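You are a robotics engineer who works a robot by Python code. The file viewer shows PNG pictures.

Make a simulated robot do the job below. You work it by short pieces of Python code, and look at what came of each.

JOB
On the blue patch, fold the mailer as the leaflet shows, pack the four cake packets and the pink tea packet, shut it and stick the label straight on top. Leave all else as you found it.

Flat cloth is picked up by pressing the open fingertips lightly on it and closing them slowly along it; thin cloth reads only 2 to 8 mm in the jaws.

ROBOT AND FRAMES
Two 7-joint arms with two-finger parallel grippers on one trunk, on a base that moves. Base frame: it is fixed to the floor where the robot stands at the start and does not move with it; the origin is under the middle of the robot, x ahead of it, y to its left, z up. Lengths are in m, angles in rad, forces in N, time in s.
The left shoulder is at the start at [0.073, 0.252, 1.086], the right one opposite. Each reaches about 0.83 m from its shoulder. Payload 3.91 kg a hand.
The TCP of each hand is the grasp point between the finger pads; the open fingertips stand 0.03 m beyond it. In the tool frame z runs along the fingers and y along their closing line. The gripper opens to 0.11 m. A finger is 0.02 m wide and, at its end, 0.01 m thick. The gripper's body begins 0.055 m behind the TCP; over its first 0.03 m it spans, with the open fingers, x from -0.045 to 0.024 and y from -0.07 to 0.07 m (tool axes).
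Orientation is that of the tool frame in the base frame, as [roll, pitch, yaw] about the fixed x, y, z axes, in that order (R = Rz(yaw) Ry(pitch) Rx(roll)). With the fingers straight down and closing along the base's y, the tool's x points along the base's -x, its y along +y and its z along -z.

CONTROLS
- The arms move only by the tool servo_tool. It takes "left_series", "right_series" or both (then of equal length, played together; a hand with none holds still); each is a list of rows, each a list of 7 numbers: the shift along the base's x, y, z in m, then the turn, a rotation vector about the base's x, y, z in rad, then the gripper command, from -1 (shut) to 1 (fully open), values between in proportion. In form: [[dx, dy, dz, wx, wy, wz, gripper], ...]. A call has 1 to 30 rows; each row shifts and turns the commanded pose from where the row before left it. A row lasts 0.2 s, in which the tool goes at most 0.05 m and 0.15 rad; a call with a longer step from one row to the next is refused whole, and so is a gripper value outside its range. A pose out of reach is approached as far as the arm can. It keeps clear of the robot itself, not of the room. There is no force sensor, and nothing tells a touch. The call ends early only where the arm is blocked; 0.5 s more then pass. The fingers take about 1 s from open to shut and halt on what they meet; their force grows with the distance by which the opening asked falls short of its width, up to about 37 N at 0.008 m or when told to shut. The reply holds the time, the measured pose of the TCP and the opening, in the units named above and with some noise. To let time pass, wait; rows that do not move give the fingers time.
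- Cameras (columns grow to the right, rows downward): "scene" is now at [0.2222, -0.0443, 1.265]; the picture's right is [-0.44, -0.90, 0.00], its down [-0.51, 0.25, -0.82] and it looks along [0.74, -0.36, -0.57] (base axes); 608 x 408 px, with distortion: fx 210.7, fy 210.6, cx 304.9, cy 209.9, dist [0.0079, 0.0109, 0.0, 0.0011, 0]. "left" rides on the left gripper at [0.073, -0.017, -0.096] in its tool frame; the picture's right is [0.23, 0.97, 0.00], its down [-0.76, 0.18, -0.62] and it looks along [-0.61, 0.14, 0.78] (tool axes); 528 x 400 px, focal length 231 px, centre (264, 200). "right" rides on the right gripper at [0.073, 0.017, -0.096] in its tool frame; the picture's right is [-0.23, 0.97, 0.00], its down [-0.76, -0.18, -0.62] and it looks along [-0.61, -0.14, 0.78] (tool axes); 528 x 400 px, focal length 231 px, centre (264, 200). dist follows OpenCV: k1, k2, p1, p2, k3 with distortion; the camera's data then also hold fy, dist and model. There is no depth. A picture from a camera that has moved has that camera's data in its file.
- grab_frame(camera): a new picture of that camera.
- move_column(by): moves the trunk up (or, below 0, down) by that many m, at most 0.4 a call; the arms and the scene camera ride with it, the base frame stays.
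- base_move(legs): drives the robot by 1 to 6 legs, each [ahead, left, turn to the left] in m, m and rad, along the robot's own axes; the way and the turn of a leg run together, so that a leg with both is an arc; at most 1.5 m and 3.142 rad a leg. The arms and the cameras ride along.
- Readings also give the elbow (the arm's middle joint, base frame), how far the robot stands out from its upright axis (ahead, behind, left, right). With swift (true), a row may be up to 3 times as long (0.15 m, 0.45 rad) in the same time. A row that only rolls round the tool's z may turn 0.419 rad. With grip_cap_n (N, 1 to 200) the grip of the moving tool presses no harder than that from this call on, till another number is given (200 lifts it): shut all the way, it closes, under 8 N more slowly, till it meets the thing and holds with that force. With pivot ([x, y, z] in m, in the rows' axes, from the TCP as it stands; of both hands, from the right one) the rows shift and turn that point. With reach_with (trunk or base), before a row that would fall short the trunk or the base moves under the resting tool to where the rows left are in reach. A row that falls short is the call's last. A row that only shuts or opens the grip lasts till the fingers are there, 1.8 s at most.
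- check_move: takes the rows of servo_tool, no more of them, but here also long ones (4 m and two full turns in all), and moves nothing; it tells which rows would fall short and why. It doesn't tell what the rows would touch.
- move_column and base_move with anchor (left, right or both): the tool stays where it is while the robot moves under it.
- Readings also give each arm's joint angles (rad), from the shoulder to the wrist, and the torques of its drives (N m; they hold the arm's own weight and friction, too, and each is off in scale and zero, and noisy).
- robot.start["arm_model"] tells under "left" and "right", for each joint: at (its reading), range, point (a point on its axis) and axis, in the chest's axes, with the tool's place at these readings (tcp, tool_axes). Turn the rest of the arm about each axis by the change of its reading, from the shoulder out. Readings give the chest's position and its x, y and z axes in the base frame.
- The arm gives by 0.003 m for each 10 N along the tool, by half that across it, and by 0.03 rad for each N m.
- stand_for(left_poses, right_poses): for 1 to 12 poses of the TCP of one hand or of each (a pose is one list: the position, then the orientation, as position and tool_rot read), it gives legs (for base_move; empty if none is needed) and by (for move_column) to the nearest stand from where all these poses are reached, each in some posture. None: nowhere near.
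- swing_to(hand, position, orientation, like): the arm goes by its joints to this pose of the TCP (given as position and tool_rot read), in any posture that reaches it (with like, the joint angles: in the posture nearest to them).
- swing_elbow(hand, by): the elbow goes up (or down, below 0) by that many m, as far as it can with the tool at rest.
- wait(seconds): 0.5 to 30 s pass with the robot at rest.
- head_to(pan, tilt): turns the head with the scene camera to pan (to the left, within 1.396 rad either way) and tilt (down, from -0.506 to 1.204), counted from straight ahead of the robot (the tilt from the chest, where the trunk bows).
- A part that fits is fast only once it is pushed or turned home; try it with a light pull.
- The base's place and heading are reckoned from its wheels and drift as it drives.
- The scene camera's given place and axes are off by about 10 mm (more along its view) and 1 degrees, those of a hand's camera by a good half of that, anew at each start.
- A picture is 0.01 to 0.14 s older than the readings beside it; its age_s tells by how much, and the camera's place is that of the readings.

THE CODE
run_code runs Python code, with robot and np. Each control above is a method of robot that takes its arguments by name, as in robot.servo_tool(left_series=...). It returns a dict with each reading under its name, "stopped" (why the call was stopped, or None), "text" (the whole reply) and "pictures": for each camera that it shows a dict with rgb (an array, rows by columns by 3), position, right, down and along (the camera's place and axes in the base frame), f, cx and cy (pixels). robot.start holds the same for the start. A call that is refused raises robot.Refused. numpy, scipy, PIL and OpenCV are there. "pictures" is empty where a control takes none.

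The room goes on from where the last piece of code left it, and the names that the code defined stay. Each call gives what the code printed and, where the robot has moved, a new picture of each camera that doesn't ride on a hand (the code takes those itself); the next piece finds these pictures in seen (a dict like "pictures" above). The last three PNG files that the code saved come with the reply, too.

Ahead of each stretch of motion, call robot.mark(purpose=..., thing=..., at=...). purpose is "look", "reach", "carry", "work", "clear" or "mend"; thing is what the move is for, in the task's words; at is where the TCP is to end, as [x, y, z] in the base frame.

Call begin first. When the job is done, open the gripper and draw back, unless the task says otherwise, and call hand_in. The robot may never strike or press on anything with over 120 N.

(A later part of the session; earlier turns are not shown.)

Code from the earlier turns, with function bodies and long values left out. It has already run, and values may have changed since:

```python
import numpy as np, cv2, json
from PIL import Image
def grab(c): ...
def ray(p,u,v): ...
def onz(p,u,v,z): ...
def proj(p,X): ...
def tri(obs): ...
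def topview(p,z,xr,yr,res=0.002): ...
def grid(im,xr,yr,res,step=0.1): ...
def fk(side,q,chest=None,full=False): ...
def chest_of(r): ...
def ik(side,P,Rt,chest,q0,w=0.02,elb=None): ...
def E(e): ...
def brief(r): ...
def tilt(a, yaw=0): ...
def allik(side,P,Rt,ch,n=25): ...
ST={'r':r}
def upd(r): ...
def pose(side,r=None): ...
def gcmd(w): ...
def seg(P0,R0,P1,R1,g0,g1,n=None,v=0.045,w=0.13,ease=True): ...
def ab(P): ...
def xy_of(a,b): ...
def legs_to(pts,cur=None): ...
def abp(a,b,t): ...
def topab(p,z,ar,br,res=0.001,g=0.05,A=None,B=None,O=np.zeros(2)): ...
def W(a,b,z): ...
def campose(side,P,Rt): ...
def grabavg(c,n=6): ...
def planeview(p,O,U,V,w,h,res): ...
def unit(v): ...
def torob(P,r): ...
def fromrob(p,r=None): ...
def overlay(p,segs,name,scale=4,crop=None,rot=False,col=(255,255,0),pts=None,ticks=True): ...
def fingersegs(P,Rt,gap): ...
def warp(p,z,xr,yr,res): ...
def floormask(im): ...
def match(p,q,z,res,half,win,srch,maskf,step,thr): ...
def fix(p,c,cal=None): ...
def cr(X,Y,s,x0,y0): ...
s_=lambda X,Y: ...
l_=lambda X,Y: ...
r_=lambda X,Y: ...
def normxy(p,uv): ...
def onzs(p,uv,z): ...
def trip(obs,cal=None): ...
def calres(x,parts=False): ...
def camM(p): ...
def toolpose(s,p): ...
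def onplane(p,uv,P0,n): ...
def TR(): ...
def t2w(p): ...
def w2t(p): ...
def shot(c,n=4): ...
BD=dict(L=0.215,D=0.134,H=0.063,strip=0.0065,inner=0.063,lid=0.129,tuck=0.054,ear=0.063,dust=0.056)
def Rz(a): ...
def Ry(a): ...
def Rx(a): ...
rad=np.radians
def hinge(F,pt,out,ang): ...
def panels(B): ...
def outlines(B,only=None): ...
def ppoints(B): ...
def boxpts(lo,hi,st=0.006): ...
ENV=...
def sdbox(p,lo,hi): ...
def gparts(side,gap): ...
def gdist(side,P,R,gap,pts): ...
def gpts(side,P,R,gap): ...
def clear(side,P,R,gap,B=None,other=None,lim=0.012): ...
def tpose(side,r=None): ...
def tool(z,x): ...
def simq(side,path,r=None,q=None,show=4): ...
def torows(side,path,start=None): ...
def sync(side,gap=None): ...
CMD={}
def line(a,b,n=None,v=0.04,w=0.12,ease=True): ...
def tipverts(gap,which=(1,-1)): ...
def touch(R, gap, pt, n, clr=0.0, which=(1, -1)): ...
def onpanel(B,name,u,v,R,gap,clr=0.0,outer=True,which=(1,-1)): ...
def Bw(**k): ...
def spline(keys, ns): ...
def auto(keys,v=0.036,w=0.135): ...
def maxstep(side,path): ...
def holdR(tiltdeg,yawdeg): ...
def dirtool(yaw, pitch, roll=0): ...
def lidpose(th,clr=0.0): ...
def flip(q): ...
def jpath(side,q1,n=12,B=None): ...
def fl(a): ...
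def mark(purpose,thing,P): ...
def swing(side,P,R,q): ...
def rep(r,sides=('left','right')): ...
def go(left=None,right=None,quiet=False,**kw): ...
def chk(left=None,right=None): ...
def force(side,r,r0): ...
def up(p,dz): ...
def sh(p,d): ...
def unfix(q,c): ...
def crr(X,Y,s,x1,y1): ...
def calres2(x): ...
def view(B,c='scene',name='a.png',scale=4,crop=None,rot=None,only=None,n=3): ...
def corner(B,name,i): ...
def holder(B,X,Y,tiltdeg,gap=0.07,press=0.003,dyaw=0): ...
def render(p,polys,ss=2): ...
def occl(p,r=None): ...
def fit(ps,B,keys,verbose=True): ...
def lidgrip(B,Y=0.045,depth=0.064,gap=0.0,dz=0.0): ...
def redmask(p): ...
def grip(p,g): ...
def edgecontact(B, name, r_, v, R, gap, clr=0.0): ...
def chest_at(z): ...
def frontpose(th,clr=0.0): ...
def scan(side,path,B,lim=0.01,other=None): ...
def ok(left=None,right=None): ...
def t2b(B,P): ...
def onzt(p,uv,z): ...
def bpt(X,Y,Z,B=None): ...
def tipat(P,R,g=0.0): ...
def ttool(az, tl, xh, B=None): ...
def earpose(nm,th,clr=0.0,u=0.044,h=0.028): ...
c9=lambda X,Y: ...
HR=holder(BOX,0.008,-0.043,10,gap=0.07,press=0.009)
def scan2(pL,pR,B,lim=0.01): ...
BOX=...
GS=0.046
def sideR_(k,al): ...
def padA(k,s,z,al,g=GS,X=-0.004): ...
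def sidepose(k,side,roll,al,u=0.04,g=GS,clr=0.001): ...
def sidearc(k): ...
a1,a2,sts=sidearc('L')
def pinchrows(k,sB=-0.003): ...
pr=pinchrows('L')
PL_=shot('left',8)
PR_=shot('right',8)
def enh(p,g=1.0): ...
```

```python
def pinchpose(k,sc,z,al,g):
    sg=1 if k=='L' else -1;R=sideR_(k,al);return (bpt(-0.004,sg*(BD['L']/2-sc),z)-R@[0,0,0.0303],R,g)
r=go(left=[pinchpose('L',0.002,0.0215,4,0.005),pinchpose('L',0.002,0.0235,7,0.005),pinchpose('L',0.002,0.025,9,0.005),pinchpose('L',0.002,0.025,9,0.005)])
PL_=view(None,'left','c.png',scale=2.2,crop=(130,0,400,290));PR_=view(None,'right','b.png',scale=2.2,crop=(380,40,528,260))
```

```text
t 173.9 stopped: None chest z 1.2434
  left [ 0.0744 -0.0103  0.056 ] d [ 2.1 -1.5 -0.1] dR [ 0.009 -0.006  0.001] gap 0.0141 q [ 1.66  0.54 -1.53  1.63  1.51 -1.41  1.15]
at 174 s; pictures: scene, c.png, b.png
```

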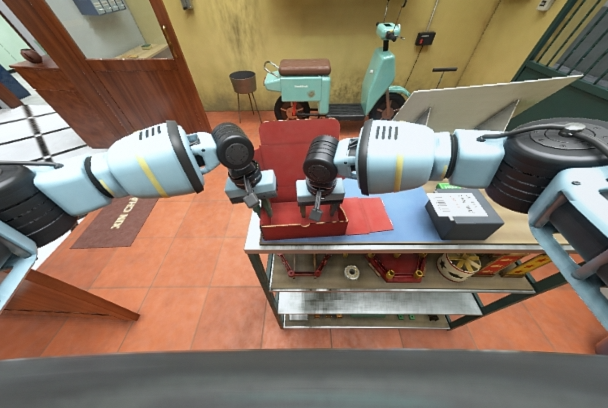

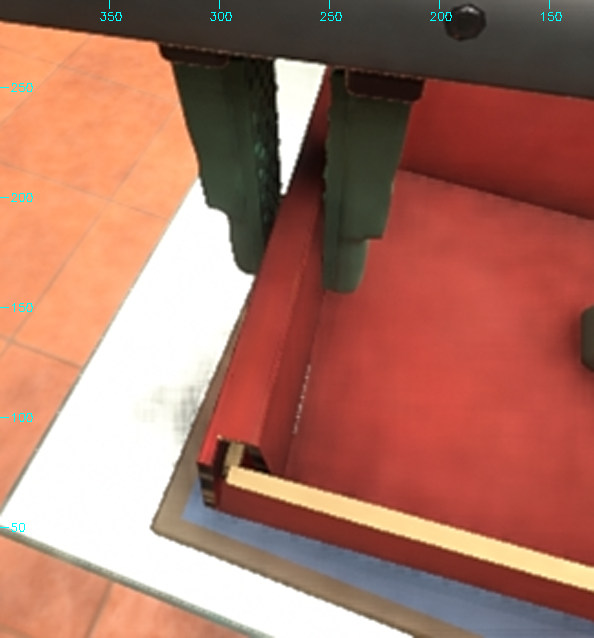

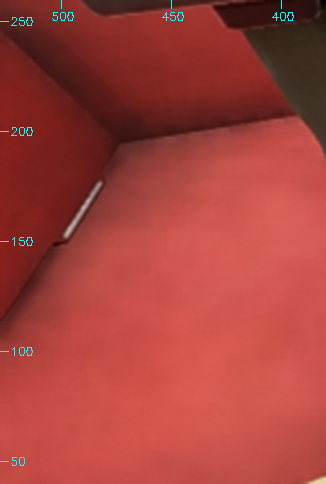

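```python
print(t2b(BOX,onzt(PL_,crr(309,366,2.2,400,290),0.004)),t2b(BOX,onzt(PR_,crr(100,183,2.2,528,260),0.004)))
p1=[pinchpose('L',0.005,0.024,7,0.022),pinchpose('L',0.0065,0.020,3,0.022),pinchpose('L',0.007,0.013,0,0.022),pinchpose('L',0.007,0.008,-1.5,0.022),pinchpose('L',0.007,0.007,-1.5,0.022)]
p2=[pinchpose('L',0.005,0.007,-1,0.012),pinchpose('L',0.003,0.008,0.5,0.0),pinchpose('L',0.002,0.009,2,0.0),pinchpose('L',0.002,0.010,3,0.0),pinchpose('L',0.002,0.010,3,0.0)]
if ok(left=p1+p2):
    r=go(left=p1);r=go(left=p2)
    PL_=view(None,'left','c.png',scale=2.2,crop=(130,0,400,290));PR_=view(None,'right','b.png',scale=2.2,crop=(380,40,528,260))
```

```text
[-0.025   0.094   0.0028] [0.0433 0.0933 0.0028]
t 175.3 stopped: None chest z 1.2429
  left [ 0.073  -0.0184  0.0405] d [-0.1  0.9  2. ] dR [-0.006  0.001  0.002] gap 0.0229 q [ 1.68  0.43 -1.6   1.55  1.46 -1.52  1.2 ]
t 176.6 stopped: None chest z 1.2427
  left [ 0.0736 -0.0119  0.0405] d [ 1.1  0.1 -1. ] dR [0.031 0.004 0.003] gap 0.0092 q [ 1.67  0.47 -1.58  1.58  1.47 -1.49  1.18]
at 177 s; pictures: scene, c.png, b.png
```

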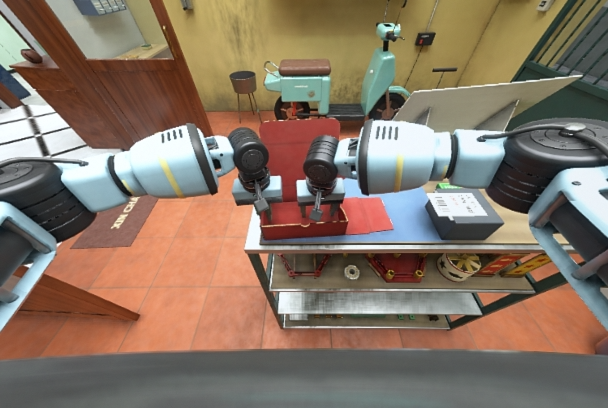

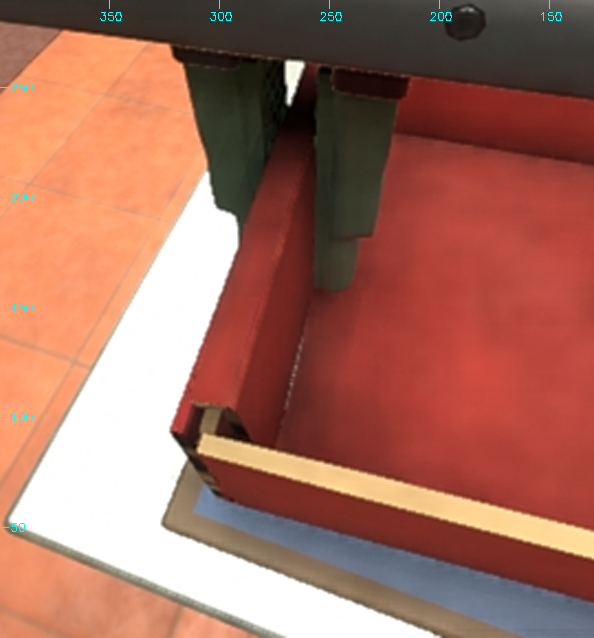

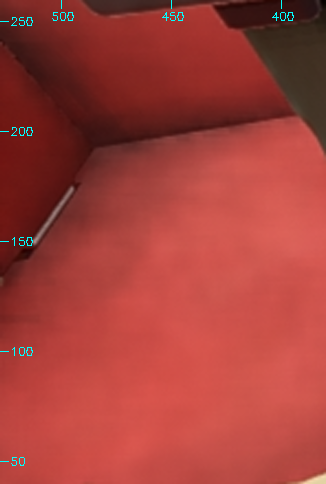

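```python
PL_=shot('left',10);PR_=shot('right',10)
i1=overlay(enh(PR_,0.6),[],'b.png',10,(475,120,528,200),rot=True);i2=overlay(enh(PL_,0.6),[],'a.png',10,(250,55,330,135),rot=True)
Image.fromarray(np.hstack([i1,i2])).save('a.png')
import os;os.remove('b.png')
print(t2b(BOX,onzt(PR_,crr(74,187,2.2,528,260),0.004)),t2b(BOX,onzt(PR_,crr(35,241,2.2,528,260),0.004)));rep(ST['r'],['right'])
```

```text
[0.044  0.1    0.0028] [0.0246 0.1006 0.0028]
t 176.6 stopped: None chest z 1.2427
  right [ 0.0883 -0.1579  0.0341] d [-1.3 -0.4  9.6] dR [ 0.    -0.009 -0.002] gap 0.0696 q [ 1.8   0.27 -1.8   1.52  1.41 -1.28  1.23]
at 177 s; pictures: a.png
```

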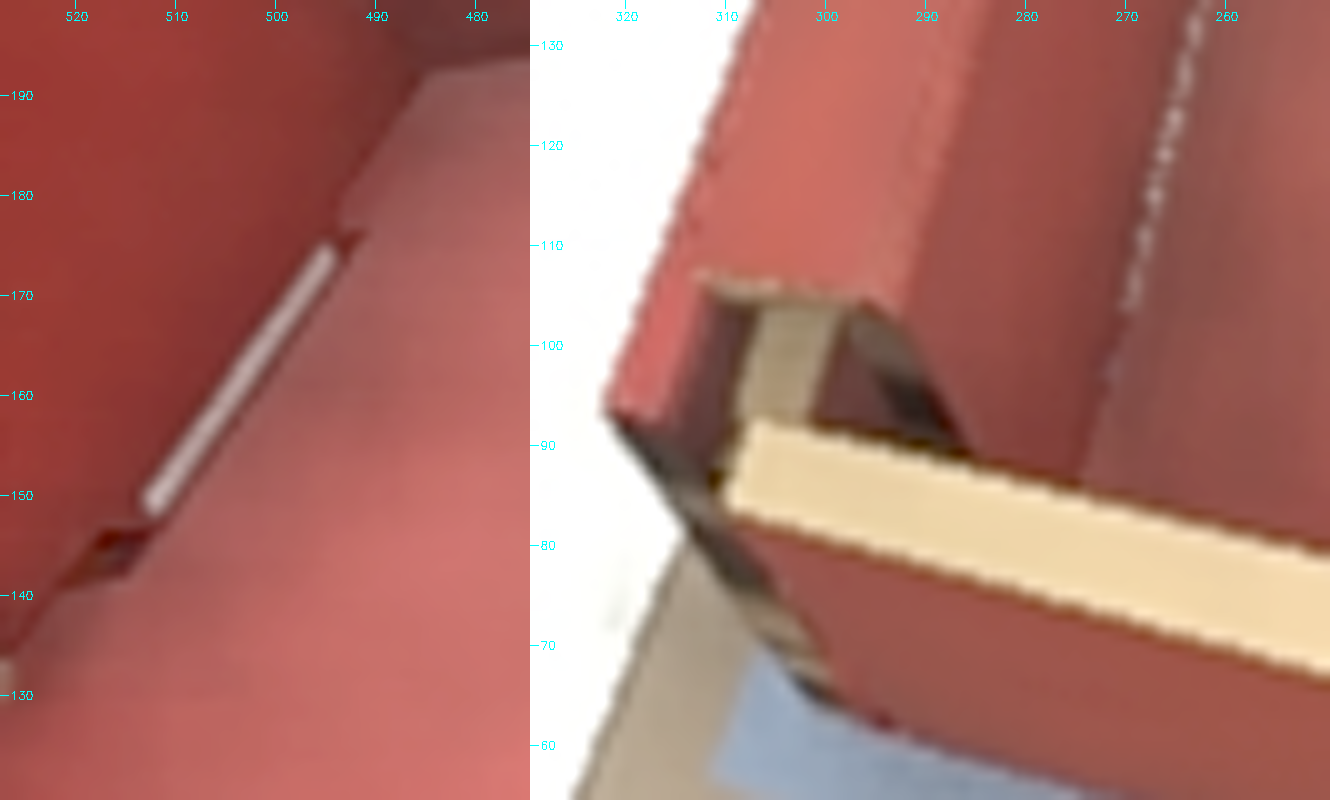

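```python
def tabview(name='a.png'):
    global PL_,PR_
    PL_=shot('left',6);PR_=shot('right',6)
    i1=overlay(enh(PR_,0.6),[],name,7,(465,110,528,200),rot=True);i2=overlay(enh(PL_,0.6),[],name,7,(240,50,340,140),rot=True)
    Image.fromarray(np.hstack([i1,i2])).save(name)
r=go(left=[pinchpose('L',0.0025,0.007,0.5,0.0),pinchpose('L',0.003,0.004,-1.5,0.0),pinchpose('L',0.003,0.002,-2,0.0),pinchpose('L',0.003,0.002,-2,0.0)]);tabview('a.png')
r=go(left=[pinchpose('L',0.003,0.008,0,0.012),pinchpose('L',0.003,0.009,0,0.018),pinchpose('L',0.003,0.009,0,0.018)]);tabview('b.png')
```

```text
t 177.5 stopped: None chest z 1.2428
  left [ 0.0736 -0.0122  0.0404] d [0.8 3.4 6.9] dR [-0.023  0.     0.002] gap 0.0087 q [ 1.69  0.44 -1.61  1.56  1.48 -1.5   1.19]
t 178.4 stopped: None chest z 1.2416
  left [ 0.0731 -0.0148  0.0382] d [ 0.4 -0.2 -2.3] dR [0.003 0.001 0.001] gap 0.0177 q [ 1.69  0.45 -1.61  1.57  1.47 -1.49  1.19]
at 178 s; pictures: scene, a.png, b.png
```

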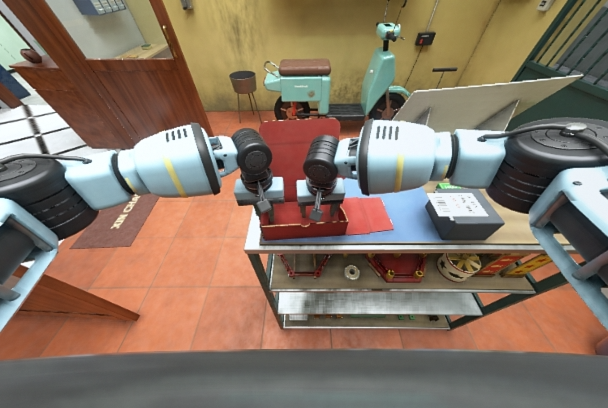

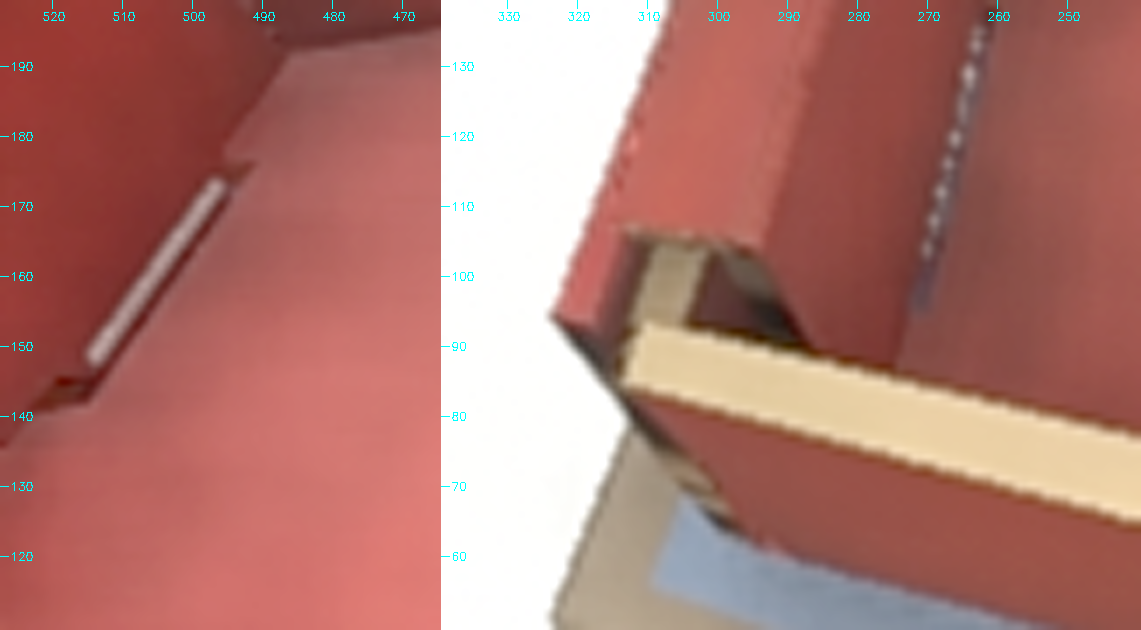

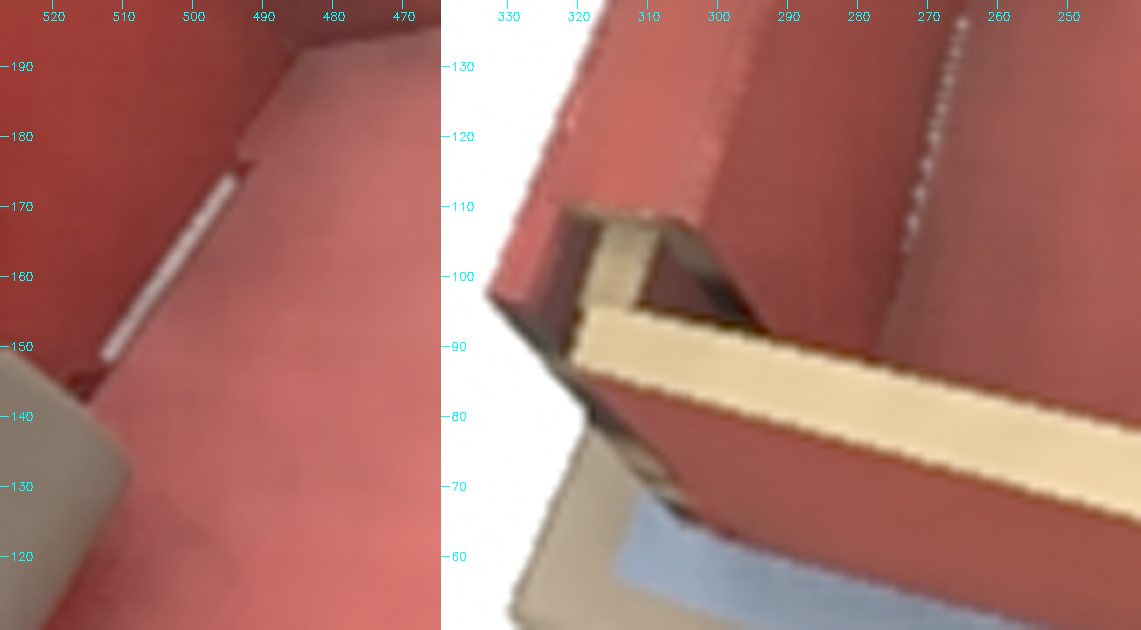

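```python
BOX.update(sideL=90,rollL=180,earFL=90,earBL=90)
ENV['disp']=np.r_[boxpts((0.0055,-0.586,0),(0.123,-0.477,0.071)),boxpts((0.028,-0.477,0.069),(0.111,-0.444,0.073))]
def tipped(rho,**k):
    O,F=panels(BOX)['base'][0];piv=O+F@[0,BD['L']/2+0.0015,-0.0012];Q=F@Rx(-rad(rho))@F.T
    c=piv+Q@(O-piv);return Bw(x=c[0],y=c[1],z=c[2],roll=-rho,**k),piv,Q
PIN=pinchpose('L',0.003,0.020,0,0.0)
def leftat(rho):
    B,piv,Q=tipped(rho);return (piv+Q@(PIN[0]-piv)+[0,0,0.001*min(1,rho/5)],Q@PIN[1],0.0)
def rightat(rho,side,roll,al,u=0.038,clr=0.001):
    B=tipped(rho,sideR=side,rollR=roll)[0];R=sideR_('R',al)
    return (onpanel(B,'innerR',u,-0.004,R,GS,clr,which=(1,)),R,GS),B
SEQ=[(22,0,0,76,0.036,0.008),(21,4,3,76,0.037,0.004),(18,13,10,74,0.038,0.002),(13,26,20,71,0.039,0.001),(8,39,29,67,0.04,0.001),(3,51,33,63,0.04,0.001),(0,62,33,58,0.04,0.001),(0,71,33,54,0.04,0.001)]
for s in SEQ:
    p,B=rightat(*s);print(s[:3],p[0].round(3),clear('right',*p,B,other=leftat(s[0]),lim=0.02))
a1,a2,sts=sidearc('R')
for p,(s,ro) in list(zip(a1+a2,sts))[6::3]: print((s,ro),clear('right',*p,Bw(sideR=s,rollR=ro),other=PIN,lim=0.008))
INS=rightat(*SEQ[0])[0];WAIT=(INS[0]-INS[1][:,2]*0.055+[0,0,-0.003],INS[1],GS)
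for rho in (0,6,12,18,22): print(rho,clear('right',*WAIT,tipped(rho)[0],lim=0.025))
```

```text
(22, 0, 0) [ 0.096 -0.346  0.089] body/disp:-8.6 wrist/disp:3.6 tip/innerR:7.9 finger/innerR:7.0
(21, 4, 3) [ 0.096 -0.344  0.097] body/disp:-8.6 wrist/disp:11.8 tip/innerR:3.5 finger/innerR:6.0
(18, 13, 10) [ 0.096 -0.341  0.105] body/disp:-8.6 tip/innerR:1.3 finger/innerR:9.0
(13, 26, 20) [ 0.095 -0.332  0.108] body/disp:-1.3 tip/innerR:0.3 finger/innerR:14.8
(8, 39, 29) [ 0.094 -0.32   0.105] body/disp:8.1 tip/innerR:1.2
(3, 51, 33) [ 0.093 -0.309  0.096] body/disp:16.0 tip/innerR:1.1
(0, 62, 33) [ 0.092 -0.296  0.094] tip/innerR:1.0
(0, 71, 33) [ 0.091 -0.28   0.1  ] tip/innerR:0.9
(79, 33) tip/innerR:1.0
(90, 62) tip/sideR:6.7 tip/stripR:6.7 tip/innerR:1.8
(90, 104) tip/earFR:6.2 tip/sideR:2.8 tip/stripR:7.8 tip/innerR:0.4
(90, 135) tip/earFR:6.5 tip/sideR:3.3 tip/innerR:0.4
0 finger/disp:-1.2 body/disp:-22.0 wrist/disp:13.9
6 finger/disp:-1.2 body/disp:-22.0 wrist/disp:13.9
12 finger/disp:-1.2 body/disp:-22.0 wrist/disp:13.9 tip/innerR:24.9
18 finger/disp:-1.2 body/disp:-22.0 wrist/disp:13.9 tip/innerR:23.7
22 finger/disp:-1.2 body/disp:-22.0 wrist/disp:13.9
at 178 s; pictures: none, as the robot has not moved
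```

```python
def rightat(rho,side,roll,al,az,X,g,u=0.038,clr=0.001):
    B=tipped(rho,sideR=side,rollR=roll)[0];R=Rz(rad(az-90))@sideR_('R',al)
    return (onpanel(B,'innerR',u,X,R,g,clr,which=(1,)),R,g),B
SEQ=[(14,0,0,72,40,-0.034,0.0,0.04,0.016),(13,5,3,72,42,-0.034,0,0.04,0.010),(11,14,10,71,46,-0.032,0,0.04,0.005),(8,26,20,69,52,-0.03,0,0.04,0.002),(4,39,29,66,59,-0.026,0,0.04,0.001),(1,51,33,62,66,-0.022,0.012,0.04,0.001),
     (0,61,33,58,73,-0.016,0.028,0.04,0.001),(0,70,33,55,80,-0.011,GS,0.04,0.001),(0,78,33,51,86,-0.006,GS,0.04,0.001),(0,84,34,46,90,-0.004,GS,0.04,0.001)]
RS=[rightat(*s) for s in SEQ]
for s,(p,B) in zip(SEQ,RS): print(s[:3],p[0].round(3),clear('right',*p,B,other=leftat(s[0]),lim=0.02))
INS=RS[0][0];WAIT=(INS[0]-INS[1][:,2]*0.062+[0,0,-0.012],INS[1],0.0)
for rho in (0,5,10,14): print(rho,clear('right',*WAIT,tipped(rho)[0],lim=0.025))
c=CMD['right']
pathR=auto([c,up(c,0.035),(c[0]+[-0.02,-0.02,0.11],holdR(18,8),0.05),tipat(bpt(-0.07,-0.15,0.10),Rz(rad(-45))@sideR_('R',42),0.0),WAIT],v=0.036)
scan('right',pathR,BOX,0.012,PIN)
print(maxstep('right',pathR+[INS]+[p for p,B in RS]+a1[7:]))
ins=line(WAIT,INS,3)
print(ok(right=pathR+ins+[p for p,B in RS[1:]]))
```

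```text
(14, 0, 0) [ 0.044 -0.352  0.061] body/table:10.8 body/disp:10.0 tip/innerR:12.6 finger/innerR:6.8
(13, 5, 3) [ 0.045 -0.352  0.073] body/disp:7.3 tip/innerR:9.1 finger/innerR:3.6
(11, 14, 10) [ 0.048 -0.348  0.089] body/disp:1.8 tip/innerR:5.1 finger/innerR:4.2
(8, 26, 20) [ 0.051 -0.337  0.103] body/disp:-4.3 tip/innerR:2.0 finger/innerR:8.3
(4, 39, 29) [ 0.057 -0.321  0.106] body/disp:7.1 tip/innerR:1.5 finger/innerR:14.9
(1, 51, 33) [ 0.063 -0.308  0.102] body/disp:16.3 tip/innerR:1.6
(0, 61, 33) [ 0.07  -0.296  0.101] tip/innerR:1.2
(0, 70, 33) [ 0.078 -0.284  0.099] tip/innerR:1.0
(0, 78, 33) [ 0.086 -0.269  0.103] tip/stripR:20.0 tip/innerR:1.0
(0, 84, 34) [ 0.09  -0.256  0.106] tip/sideR:18.7 tip/stripR:18.7 tip/innerR:1.1
0 body/table:23.0 body/disp:18.1
5 body/table:23.0 body/disp:18.1
10 body/table:23.0 body/disp:18.1 tip/innerR:20.5
14 body/table:23.0 body/disp:18.1
right (np.float64(0.035), np.float64(0.133), 16) [(0, 'body/hand:3.7'), (1, 'body/hand:6.6')]
(np.float64(0.059), np.float64(0.141), 31)
True
at 178 s; pictures: scene
```

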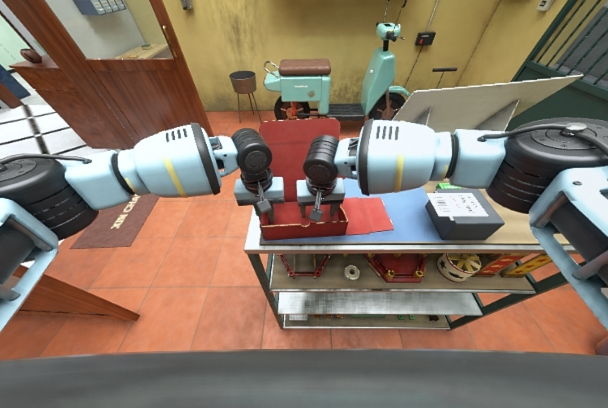

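```python
SEQ=[(15,0,0,72,26,-0.032,0.0,0.04,0.017),(14,5,3,72,26,-0.032,0,0.04,0.011),(12,14,10,71,27,-0.032,0,0.04,0.005),(9,25,19,70,30,-0.031,0,0.04,0.002),(5,37,28,68,35,-0.029,0,0.04,0.001),(2,47,33,66,42,-0.026,0.0,0.04,0.001),(0,55,33,64,49,-0.023,0,0.04,0.001),
     (0,61,33,62,57,-0.02,0.0,0.04,0.001),(0,66,33,59,65,-0.016,0.015,0.04,0.001),(0,71,33,56,73,-0.012,0.031,0.04,0.001),(0,76,33,53,81,-0.008,GS,0.04,0.001),(0,82,33,48,87,-0.005,GS,0.04,0.001),(0,89,35,42,90,-0.004,GS,0.04,0.001)]
RS=[rightat(*s) for s in SEQ]
for s,(p,B) in list(zip(SEQ,RS))[:9]: print(s[:3],clear('right',*p,B,other=leftat(s[0]),lim=0.025))
INS=RS[0][0];WAIT=(INS[0]-INS[1][:,2]*0.058+[0,0,-0.012],INS[1],0.0)
for rho in (0,8,15): print(rho,clear('right',*WAIT,tipped(rho)[0],lim=0.025))
pathR=auto([c,up(c,0.035),(c[0]+[-0.02,-0.02,0.11],holdR(18,4),0.05),tipat(bpt(-0.075,-0.15,0.10),Rz(rad(-58))@sideR_('R',42),0.0),WAIT],v=0.036)
scan('right',pathR,BOX,0.012,PIN);ins=line(WAIT,INS,3)
print(maxstep('right',pathR+ins+[p for p,B in RS[1:]]+a1[8:]),ok(right=pathR+ins+[p for p,B in RS[1:]]))
```

```text
(15, 0, 0) body/table:15.0 tip/innerR:12.7 finger/innerR:6.6
(14, 5, 3) tip/innerR:8.2 finger/innerR:2.6
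(12, 14, 10) tip/innerR:5.2 finger/innerR:0.7
(9, 25, 19) tip/innerR:2.3 finger/innerR:3.2
(5, 37, 28) tip/innerR:1.4 finger/innerR:8.2
(2, 47, 33) tip/innerR:1.3 finger/innerR:14.4
(0, 55, 33) tip/innerR:1.9 finger/innerR:18.0
(0, 61, 33) tip/innerR:0.9 finger/innerR:21.5
(0, 66, 33) tip/sideR:23.1 tip/stripR:17.2 tip/innerR:1.0 finger/innerR:23.8
0 
8 tip/innerR:19.6
15 
right (np.float64(0.035), np.float64(0.133), 17) [(0, 'body/hand:3.7'), (1, 'body/hand:6.9')]
(np.float64(0.035), np.float64(0.149), 35) True
at 178 s; pictures: scene
```

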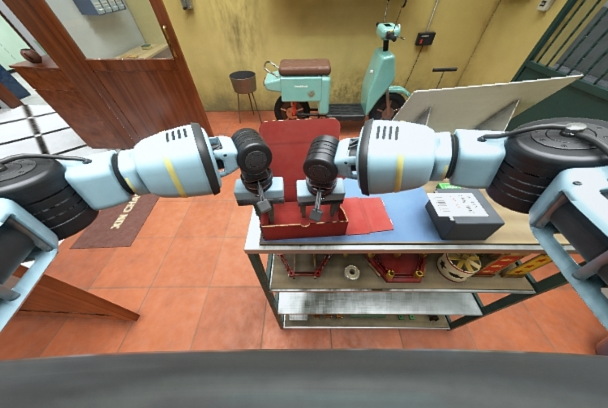

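```python
mark('reach','mailer right side flap (from below)',INS[0])
r=go(left=[pinchpose('L',0.002,0.015,0,0.018),grip(PIN,0.018),PIN])
rhos=[0]*13+[1,3,6,9,12,14,15]
pR=pathR+[WAIT]*(len(rhos)-len(pathR));pL=[leftat(k) for k in rhos]
print([(i,clear('right',*p,tipped(k)[0],lim=0.015)) for i,(p,k) in enumerate(zip(pR,rhos)) if i>9 and clear('right',*p,tipped(k)[0],lim=0.015)])
if ok(left=pL,right=pR):
    r=go(left=pL,right=pR)
    B15=tipped(15)[0];PS=view(B15,crop=(220,110,450,280),scale=3.5);PR_=view(B15,'right','b.png',scale=1.8)
```

```text
t 179.6 stopped: None chest z 1.2417
  left [ 0.0732 -0.0122  0.0508] d [ 0.5  2.3 -0.7] dR [ 0.007 -0.001  0.003] gap 0.0084 q [ 1.7   0.46 -1.6   1.58  1.48 -1.51  1.2 ]
[]
t 185.4 stopped: None chest z 1.2433
  left [ 0.0722 -0.0006  0.0507] d [ 0.4  0.4 -1.2] dR [ 0.005  0.007 -0.001] gap 0.0084 q [ 1.62  0.61 -1.5   1.66  1.54 -1.32  1.09]
  right [-0.0085 -0.3724  0.0701] d [-2.3  0.9 -1.3] dR [-0.007  0.006 -0.002] gap 0.0 q [ 0.6   1.37 -0.96  2.38 -0.3  -0.48  3.03]
at 185 s; pictures: scene, a.png, b.png
```

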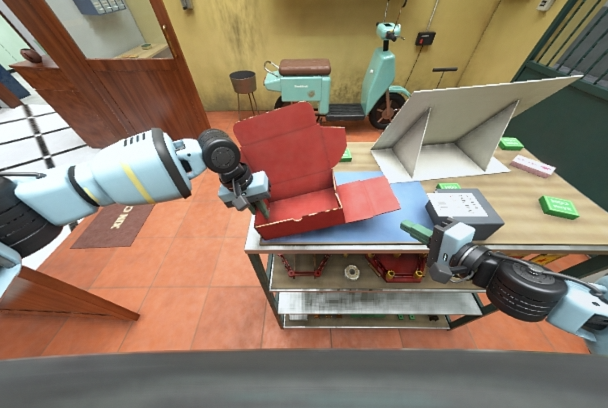

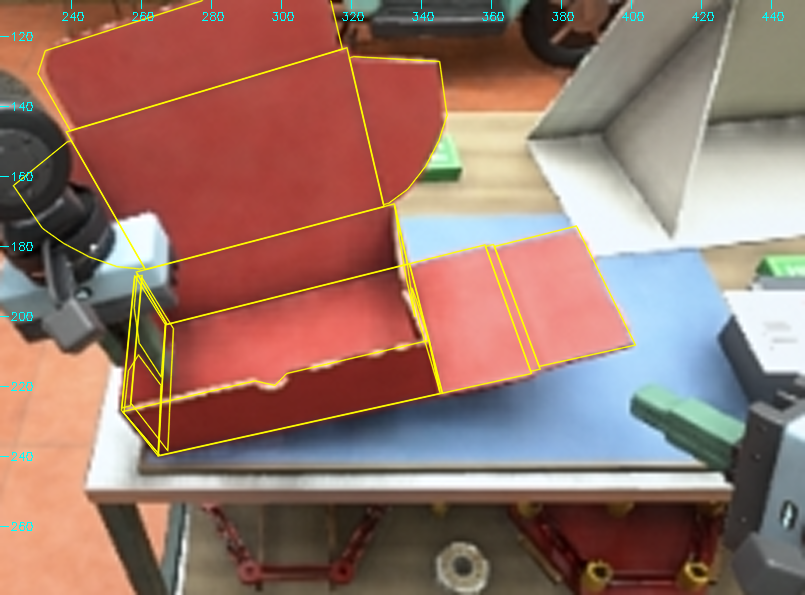

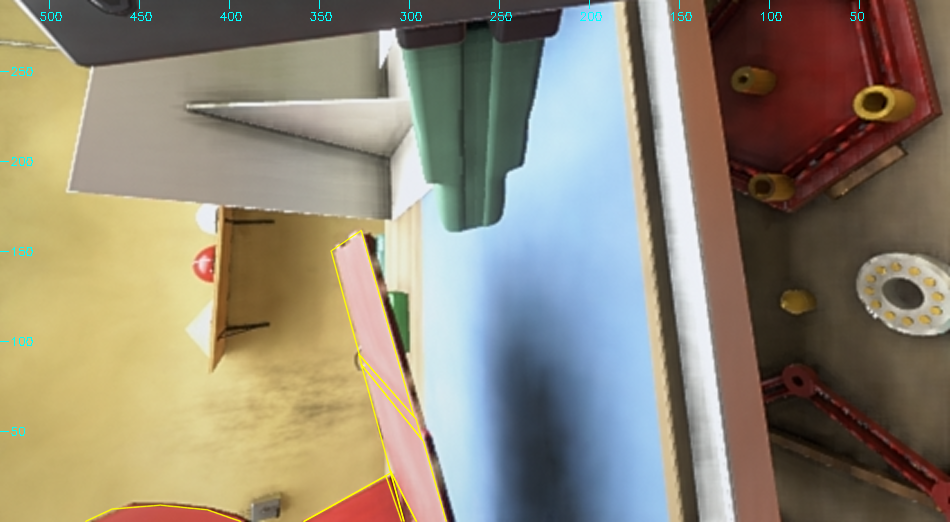

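```python
pR=ins+[p for p,B in RS[1:]];pL=[leftat(15)]*len(ins)+[leftat(s[0]) for s in SEQ[1:]]
if ok(left=pL,right=pR):
    mark('work','mailer right side wall (fold up)',pR[-1][0])
    r=go(left=pL,right=pR)
    PS=shot('scene');B1=fit([PS],Bw(sideR=89,rollR=30),['x','y','yaw','back']);overlay(PS,outlines(Bw(sideR=89,rollR=30)),'a.png',4,(230,130,430,270))
    PR_=view(Bw(sideR=89,rollR=30),'right','b.png',scale=1.8)
```

```text
t 189.0 stopped: None chest z 1.2437
  left [ 0.074  -0.0134  0.0505] d [ 1.2  1.1 -1. ] dR [-0.006  0.004  0.006] gap 0.0084 q [ 1.69  0.46 -1.58  1.57  1.48 -1.51  1.19]
  right [ 0.0914 -0.2481  0.1086] d [ 2.5 -1.8  1.6] dR [-0.006 -0.001  0.005] gap 0.0454 q [ 1.55  0.74 -1.35  1.57  1.96 -1.16  0.63]
{'x': 0.0883, 'y': -0.116, 'yaw': 5.1, 'back': 85.7}
at 189 s; pictures: scene, a.png, b.png
```

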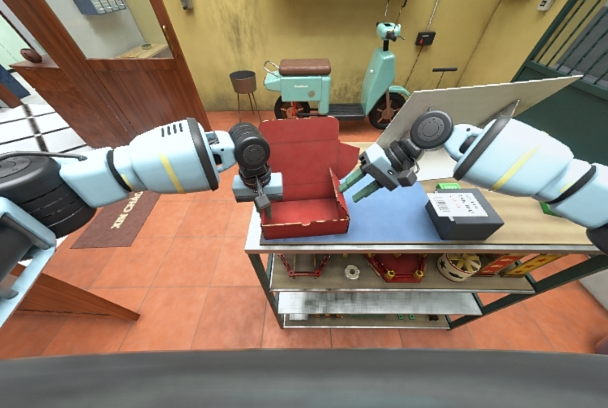

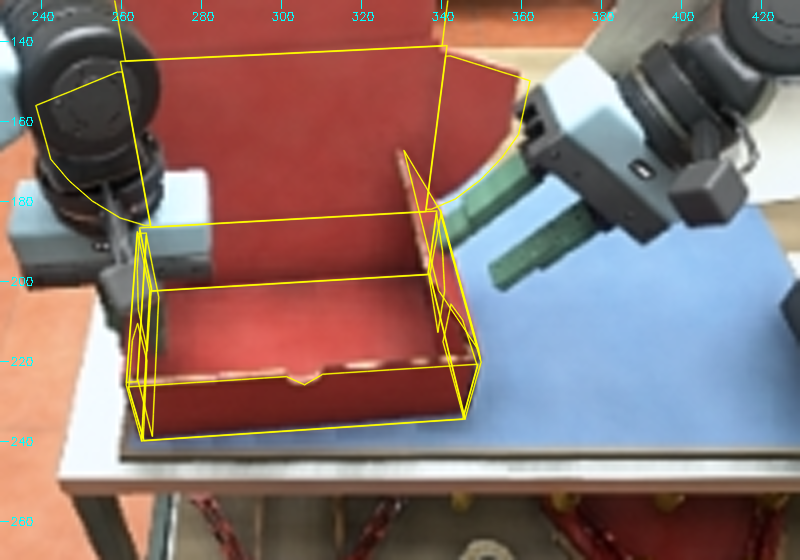

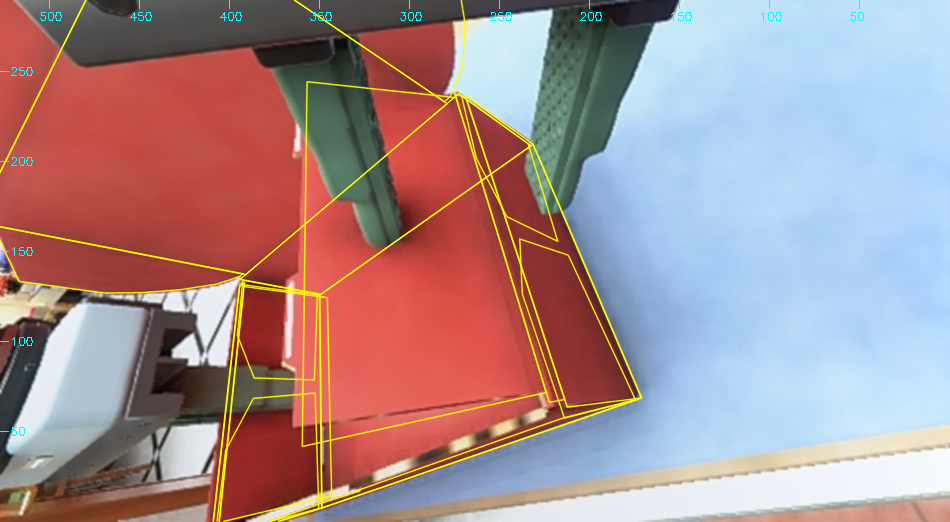

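```python
BOX.update(x=0.0858,y=-0.1175,yaw=4.7);sync('right')
a1,a2,sts=sidearc('R')
mark('work','mailer right side flap (roll over and in)',a2[-1][0])
r=go(right=a1[8:]+a2)
PR_=view(Bw(sideR=90,rollR=133),'right','b.png',scale=2,crop=(130,0,430,290))
sB=-0.003
p1=[padA('R',sB+0.0015+g*np.cos(rad(al))-dd,z,al,g) for g,z,al,dd in [(0.041,0.023,8,0.002),(0.036,0.017,3,0.003),(0.031,0.012,-1,0.004),(0.027,0.0085,-4,0.0045),(0.027,0.008,-4,0.0045)]]
print([np.round([BD['L']/2+t2b(BOX,p[0]+p[1]@[0,s*p[2]/2,0.0303])[1] for s in (1,-1)],4).tolist() for p in p1])
```

```text
t 191.0 stopped: None chest z 1.2431
  right [ 0.0876 -0.2114  0.0524] d [-2.   0.4 -1.7] dR [ 0.004 -0.003 -0.002] gap 0.0456 q [ 1.72  0.48 -1.63  1.53  1.63 -1.3   0.95]
[[0.0371, -0.0035], [0.0315, -0.0045], [0.0255, -0.0055], [0.0209, -0.006], [0.0209, -0.006]]
at 191 s; pictures: scene, b.png
```

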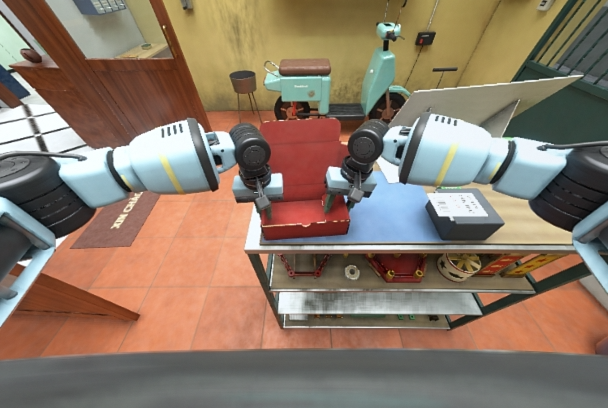

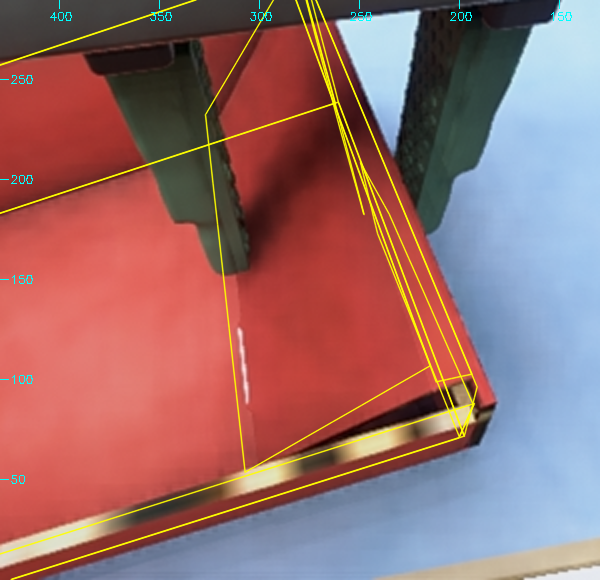

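```python
p1=[padA('R',sA,z,al,g) for sA,z,al,g in [(0.037,0.022,7,0.041),(0.032,0.016,1,0.037),(0.027,0.011,-4,0.033),(0.027,0.0095,-4,0.033)]]
p2=[pinchpose('R',0.008,0.009,-3,0.024),pinchpose('R',0.005,0.009,-1,0.012),pinchpose('R',0.003,0.0095,1,0.0),pinchpose('R',0.002,0.010,2.5,0.0),pinchpose('R',0.002,0.0105,3,0.0),pinchpose('R',0.002,0.0105,3,0.0)]
def tabview(name='a.png'):
    global PL_,PR_
    PL_=shot('left',6);PR_=shot('right',6)
    i1=overlay(enh(PR_,0.6),[],name,6,(185,40,315,150),rot=True);i2=overlay(enh(PL_,0.6),[],name,6,(0,110,90,220),rot=True)
    Image.fromarray(np.hstack([i1,i2])).save(name)
if ok(right=p1+p2):
    r=go(right=p1+p2);rep(r,['left']);tabview()
```

```text
t 193.2 stopped: None chest z 1.2431
  right [ 0.0909 -0.2229  0.0426] d [0.3 1.6 0.6] dR [-0.018 -0.013 -0.003] gap 0.0098 q [ 1.75  0.43 -1.69  1.51  1.55 -1.4   1.01]
t 193.2 stopped: None chest z 1.2431
  left [ 0.0743 -0.0136  0.0505] d [ 1.5  0.9 -1. ] dR [0.003 0.    0.004] gap 0.0084 q [ 1.7   0.46 -1.59  1.58  1.48 -1.51  1.2 ]
at 193 s; pictures: scene, a.png
```

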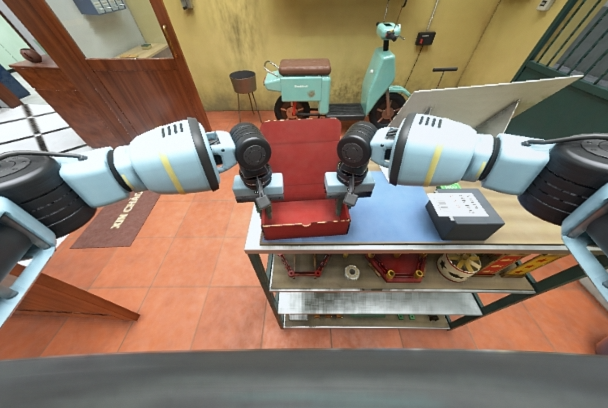

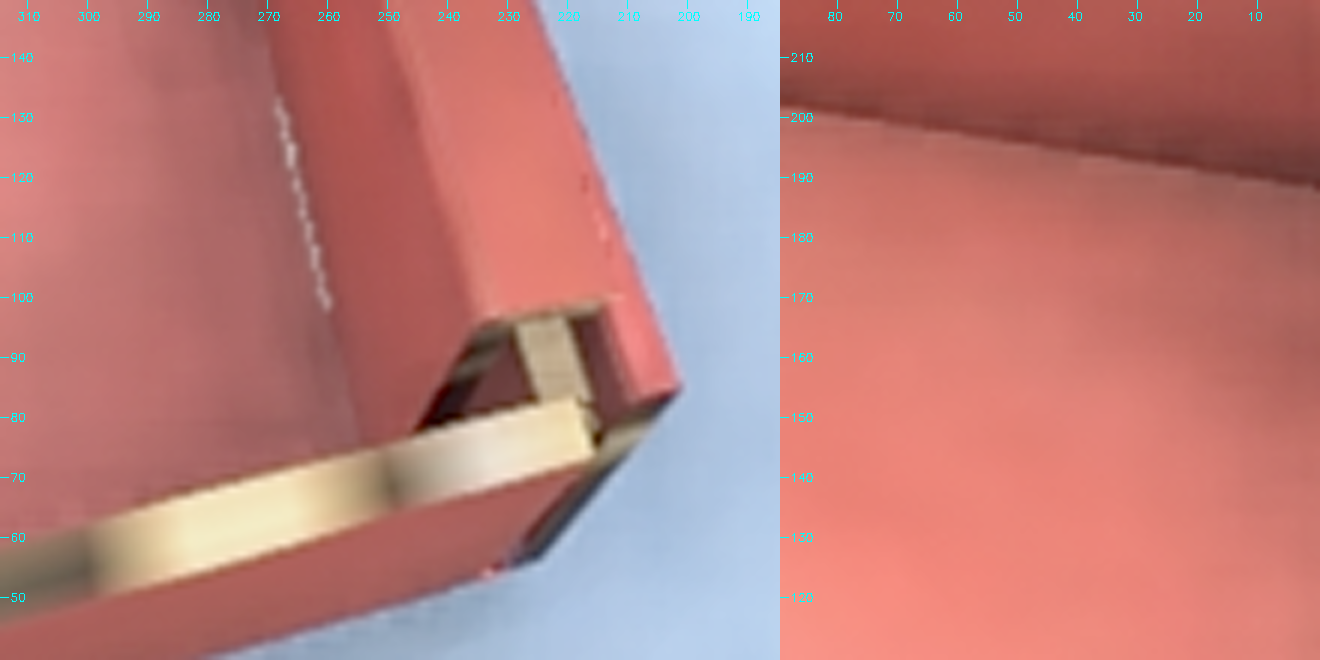

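```python
r=go(right=[pinchpose('R',0.0028,0.007,0.5,0.0),pinchpose('R',0.0035,0.004,-1.5,0.0),pinchpose('R',0.0038,0.001,-2,0.0),pinchpose('R',0.0038,0.001,-2,0.0)]);rep(r,['left'])
PR_=shot('right',6);i1=overlay(enh(PR_,0.6),[],'a.png',6,(185,40,315,150),rot=True)
PS=shot('scene',8);overlay(enh(PS,0.7),[],'b.png',9,(250,180,365,250))
```

```text
t 194.0 stopped: None chest z 1.2424
  right [ 0.0907 -0.2225  0.0424] d [ 0.5 -2.3  9.9] dR [ 0.02  -0.01  -0.006] gap 0.0088 q [ 1.77  0.4  -1.72  1.49  1.55 -1.42  1.02]
t 194.0 stopped: None chest z 1.2424
  left [ 0.073  -0.0131  0.0495] d [ 0.2  1.4 -2. ] dR [0.005 0.    0.007] gap 0.0084 q [ 1.69  0.46 -1.59  1.57  1.48 -1.51  1.2 ]
at 194 s; pictures: scene, a.png, b.png
```

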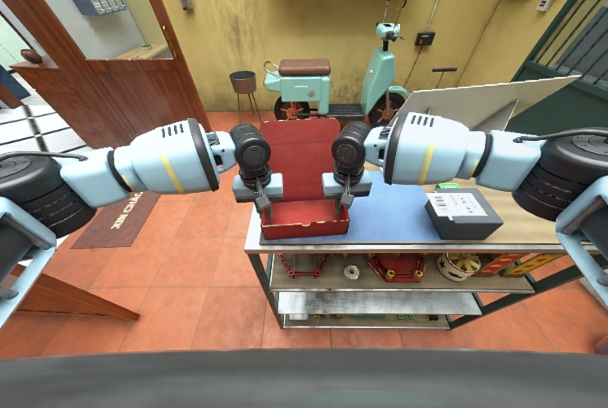

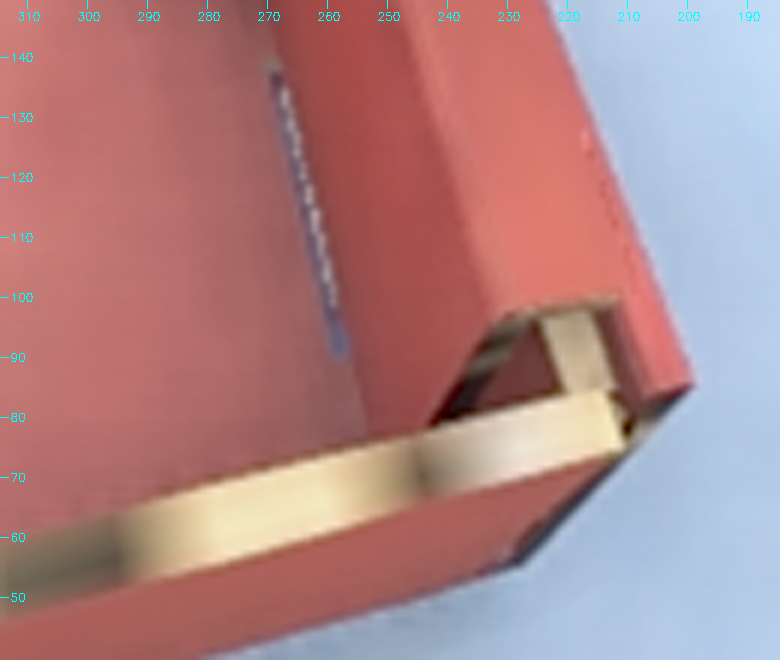

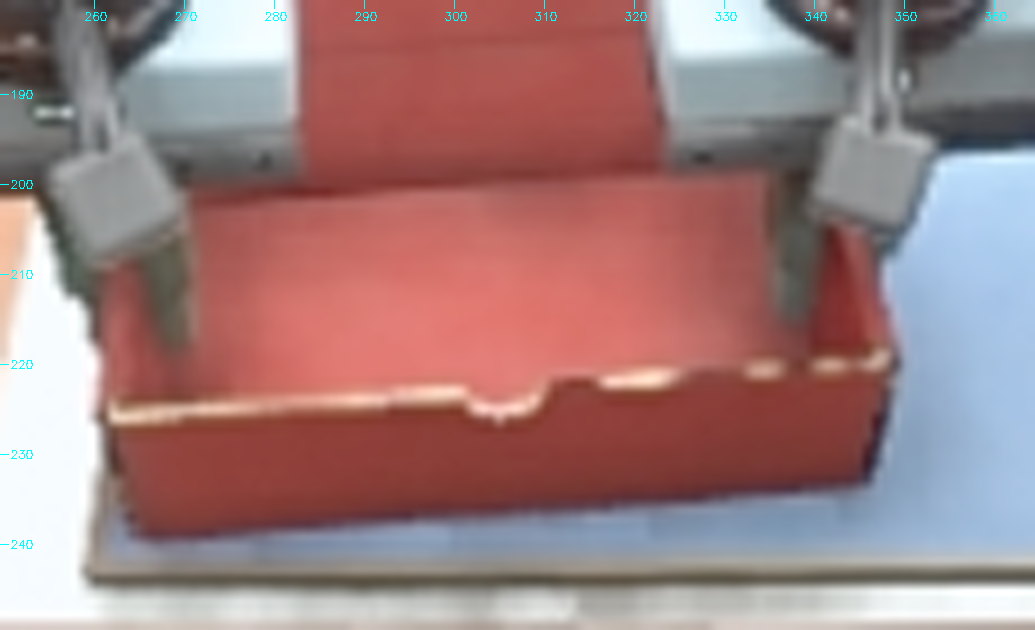

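```python
def rigid(p,B0,B1,dz=0):
    O0,F0_=panels(B0)['base'][0];O1,F1=panels(B1)['base'][0];Q=F1@F0_.T;return (O1+Q@(p[0]-O0)+[0,0,dz],Q@p[1],p[2])
BOX.update(sideR=90,rollR=180,earFR=90,earBR=90)
Pl,Rl=tpose('left');Pr,Rr=tpose('right');l0=(Pl,Rl,0.0);r0=(Pr,Rr,0.0)
B1=Bw(x=0.084,y=-0.123,yaw=0.0);mid=Bw(x=0.085,y=-0.120,yaw=2.3)
mark('carry','mailer (square it on the patch)',rigid(r0,BOX,B1)[0])
r=go(left=[up(l0,0.001),rigid(l0,BOX,mid,0.002),rigid(l0,BOX,B1,0.001),rigid(l0,BOX,B1,0)],right=[up(r0,0.001),rigid(r0,BOX,mid,0.002),rigid(r0,BOX,B1,0.001),rigid(r0,BOX,B1,0)])
BOX=B1
mark('clear','mailer',CMD['right'][0]+[0,0,0.08])
l1=grip(CMD['left'],0.03);r1=grip(CMD['right'],0.03)
r=go(left=[l1,l1]+line(l1,sh(l1,[-0.01,0.0,0.07]),3),right=[r1,r1]+line(r1,sh(r1,[-0.01,0.0,0.08]),3))
PS=shot('scene',6);BOX=fit([PS],BOX,['x','y','yaw','back']);overlay(enh(PS,0.7),[],'a.png',8,(245,175,370,255))
PR_=view(BOX,'right','b.png',scale=2,crop=(100,0,528,250));PL_=view(BOX,'left','c.png',scale=2,crop=(0,0,428,250))
```

```text
t 195.4 stopped: None chest z 1.2431
  left [ 0.0805 -0.0176  0.0504] d [0.7 0.4 0.9] dR [-0.001  0.001 -0.003] gap 0.0084 q [ 1.69  0.43 -1.59  1.54  1.48 -1.51  1.1 ]
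  right [ 0.079  -0.2288  0.0429] d [-1.2 -0.8  0.5] dR [ 0.006 -0.    -0.005] gap 0.0089 q [ 1.77  0.44 -1.72  1.56  1.54 -1.42  1.14]
t 197.1 stopped: None chest z 1.2433
  left [ 0.0703 -0.0177  0.1201] d [0.6 0.2 0.6] dR [-0.001  0.    -0.003] gap 0.0303 q [ 1.8   0.45 -1.53  1.6   1.57 -1.61  1.13]
  right [ 0.0699 -0.226   0.1203] d [-0.4  2.  -2.1] dR [ 0.009 -0.008 -0.003] gap 0.0299 q [ 1.89  0.46 -1.65  1.62  1.63 -1.53  1.17]
{'x': 0.0864, 'y': -0.1231, 'yaw': -0.4, 'back': 87.4}
at 197 s; pictures: scene, a.png, b.png, c.png
```

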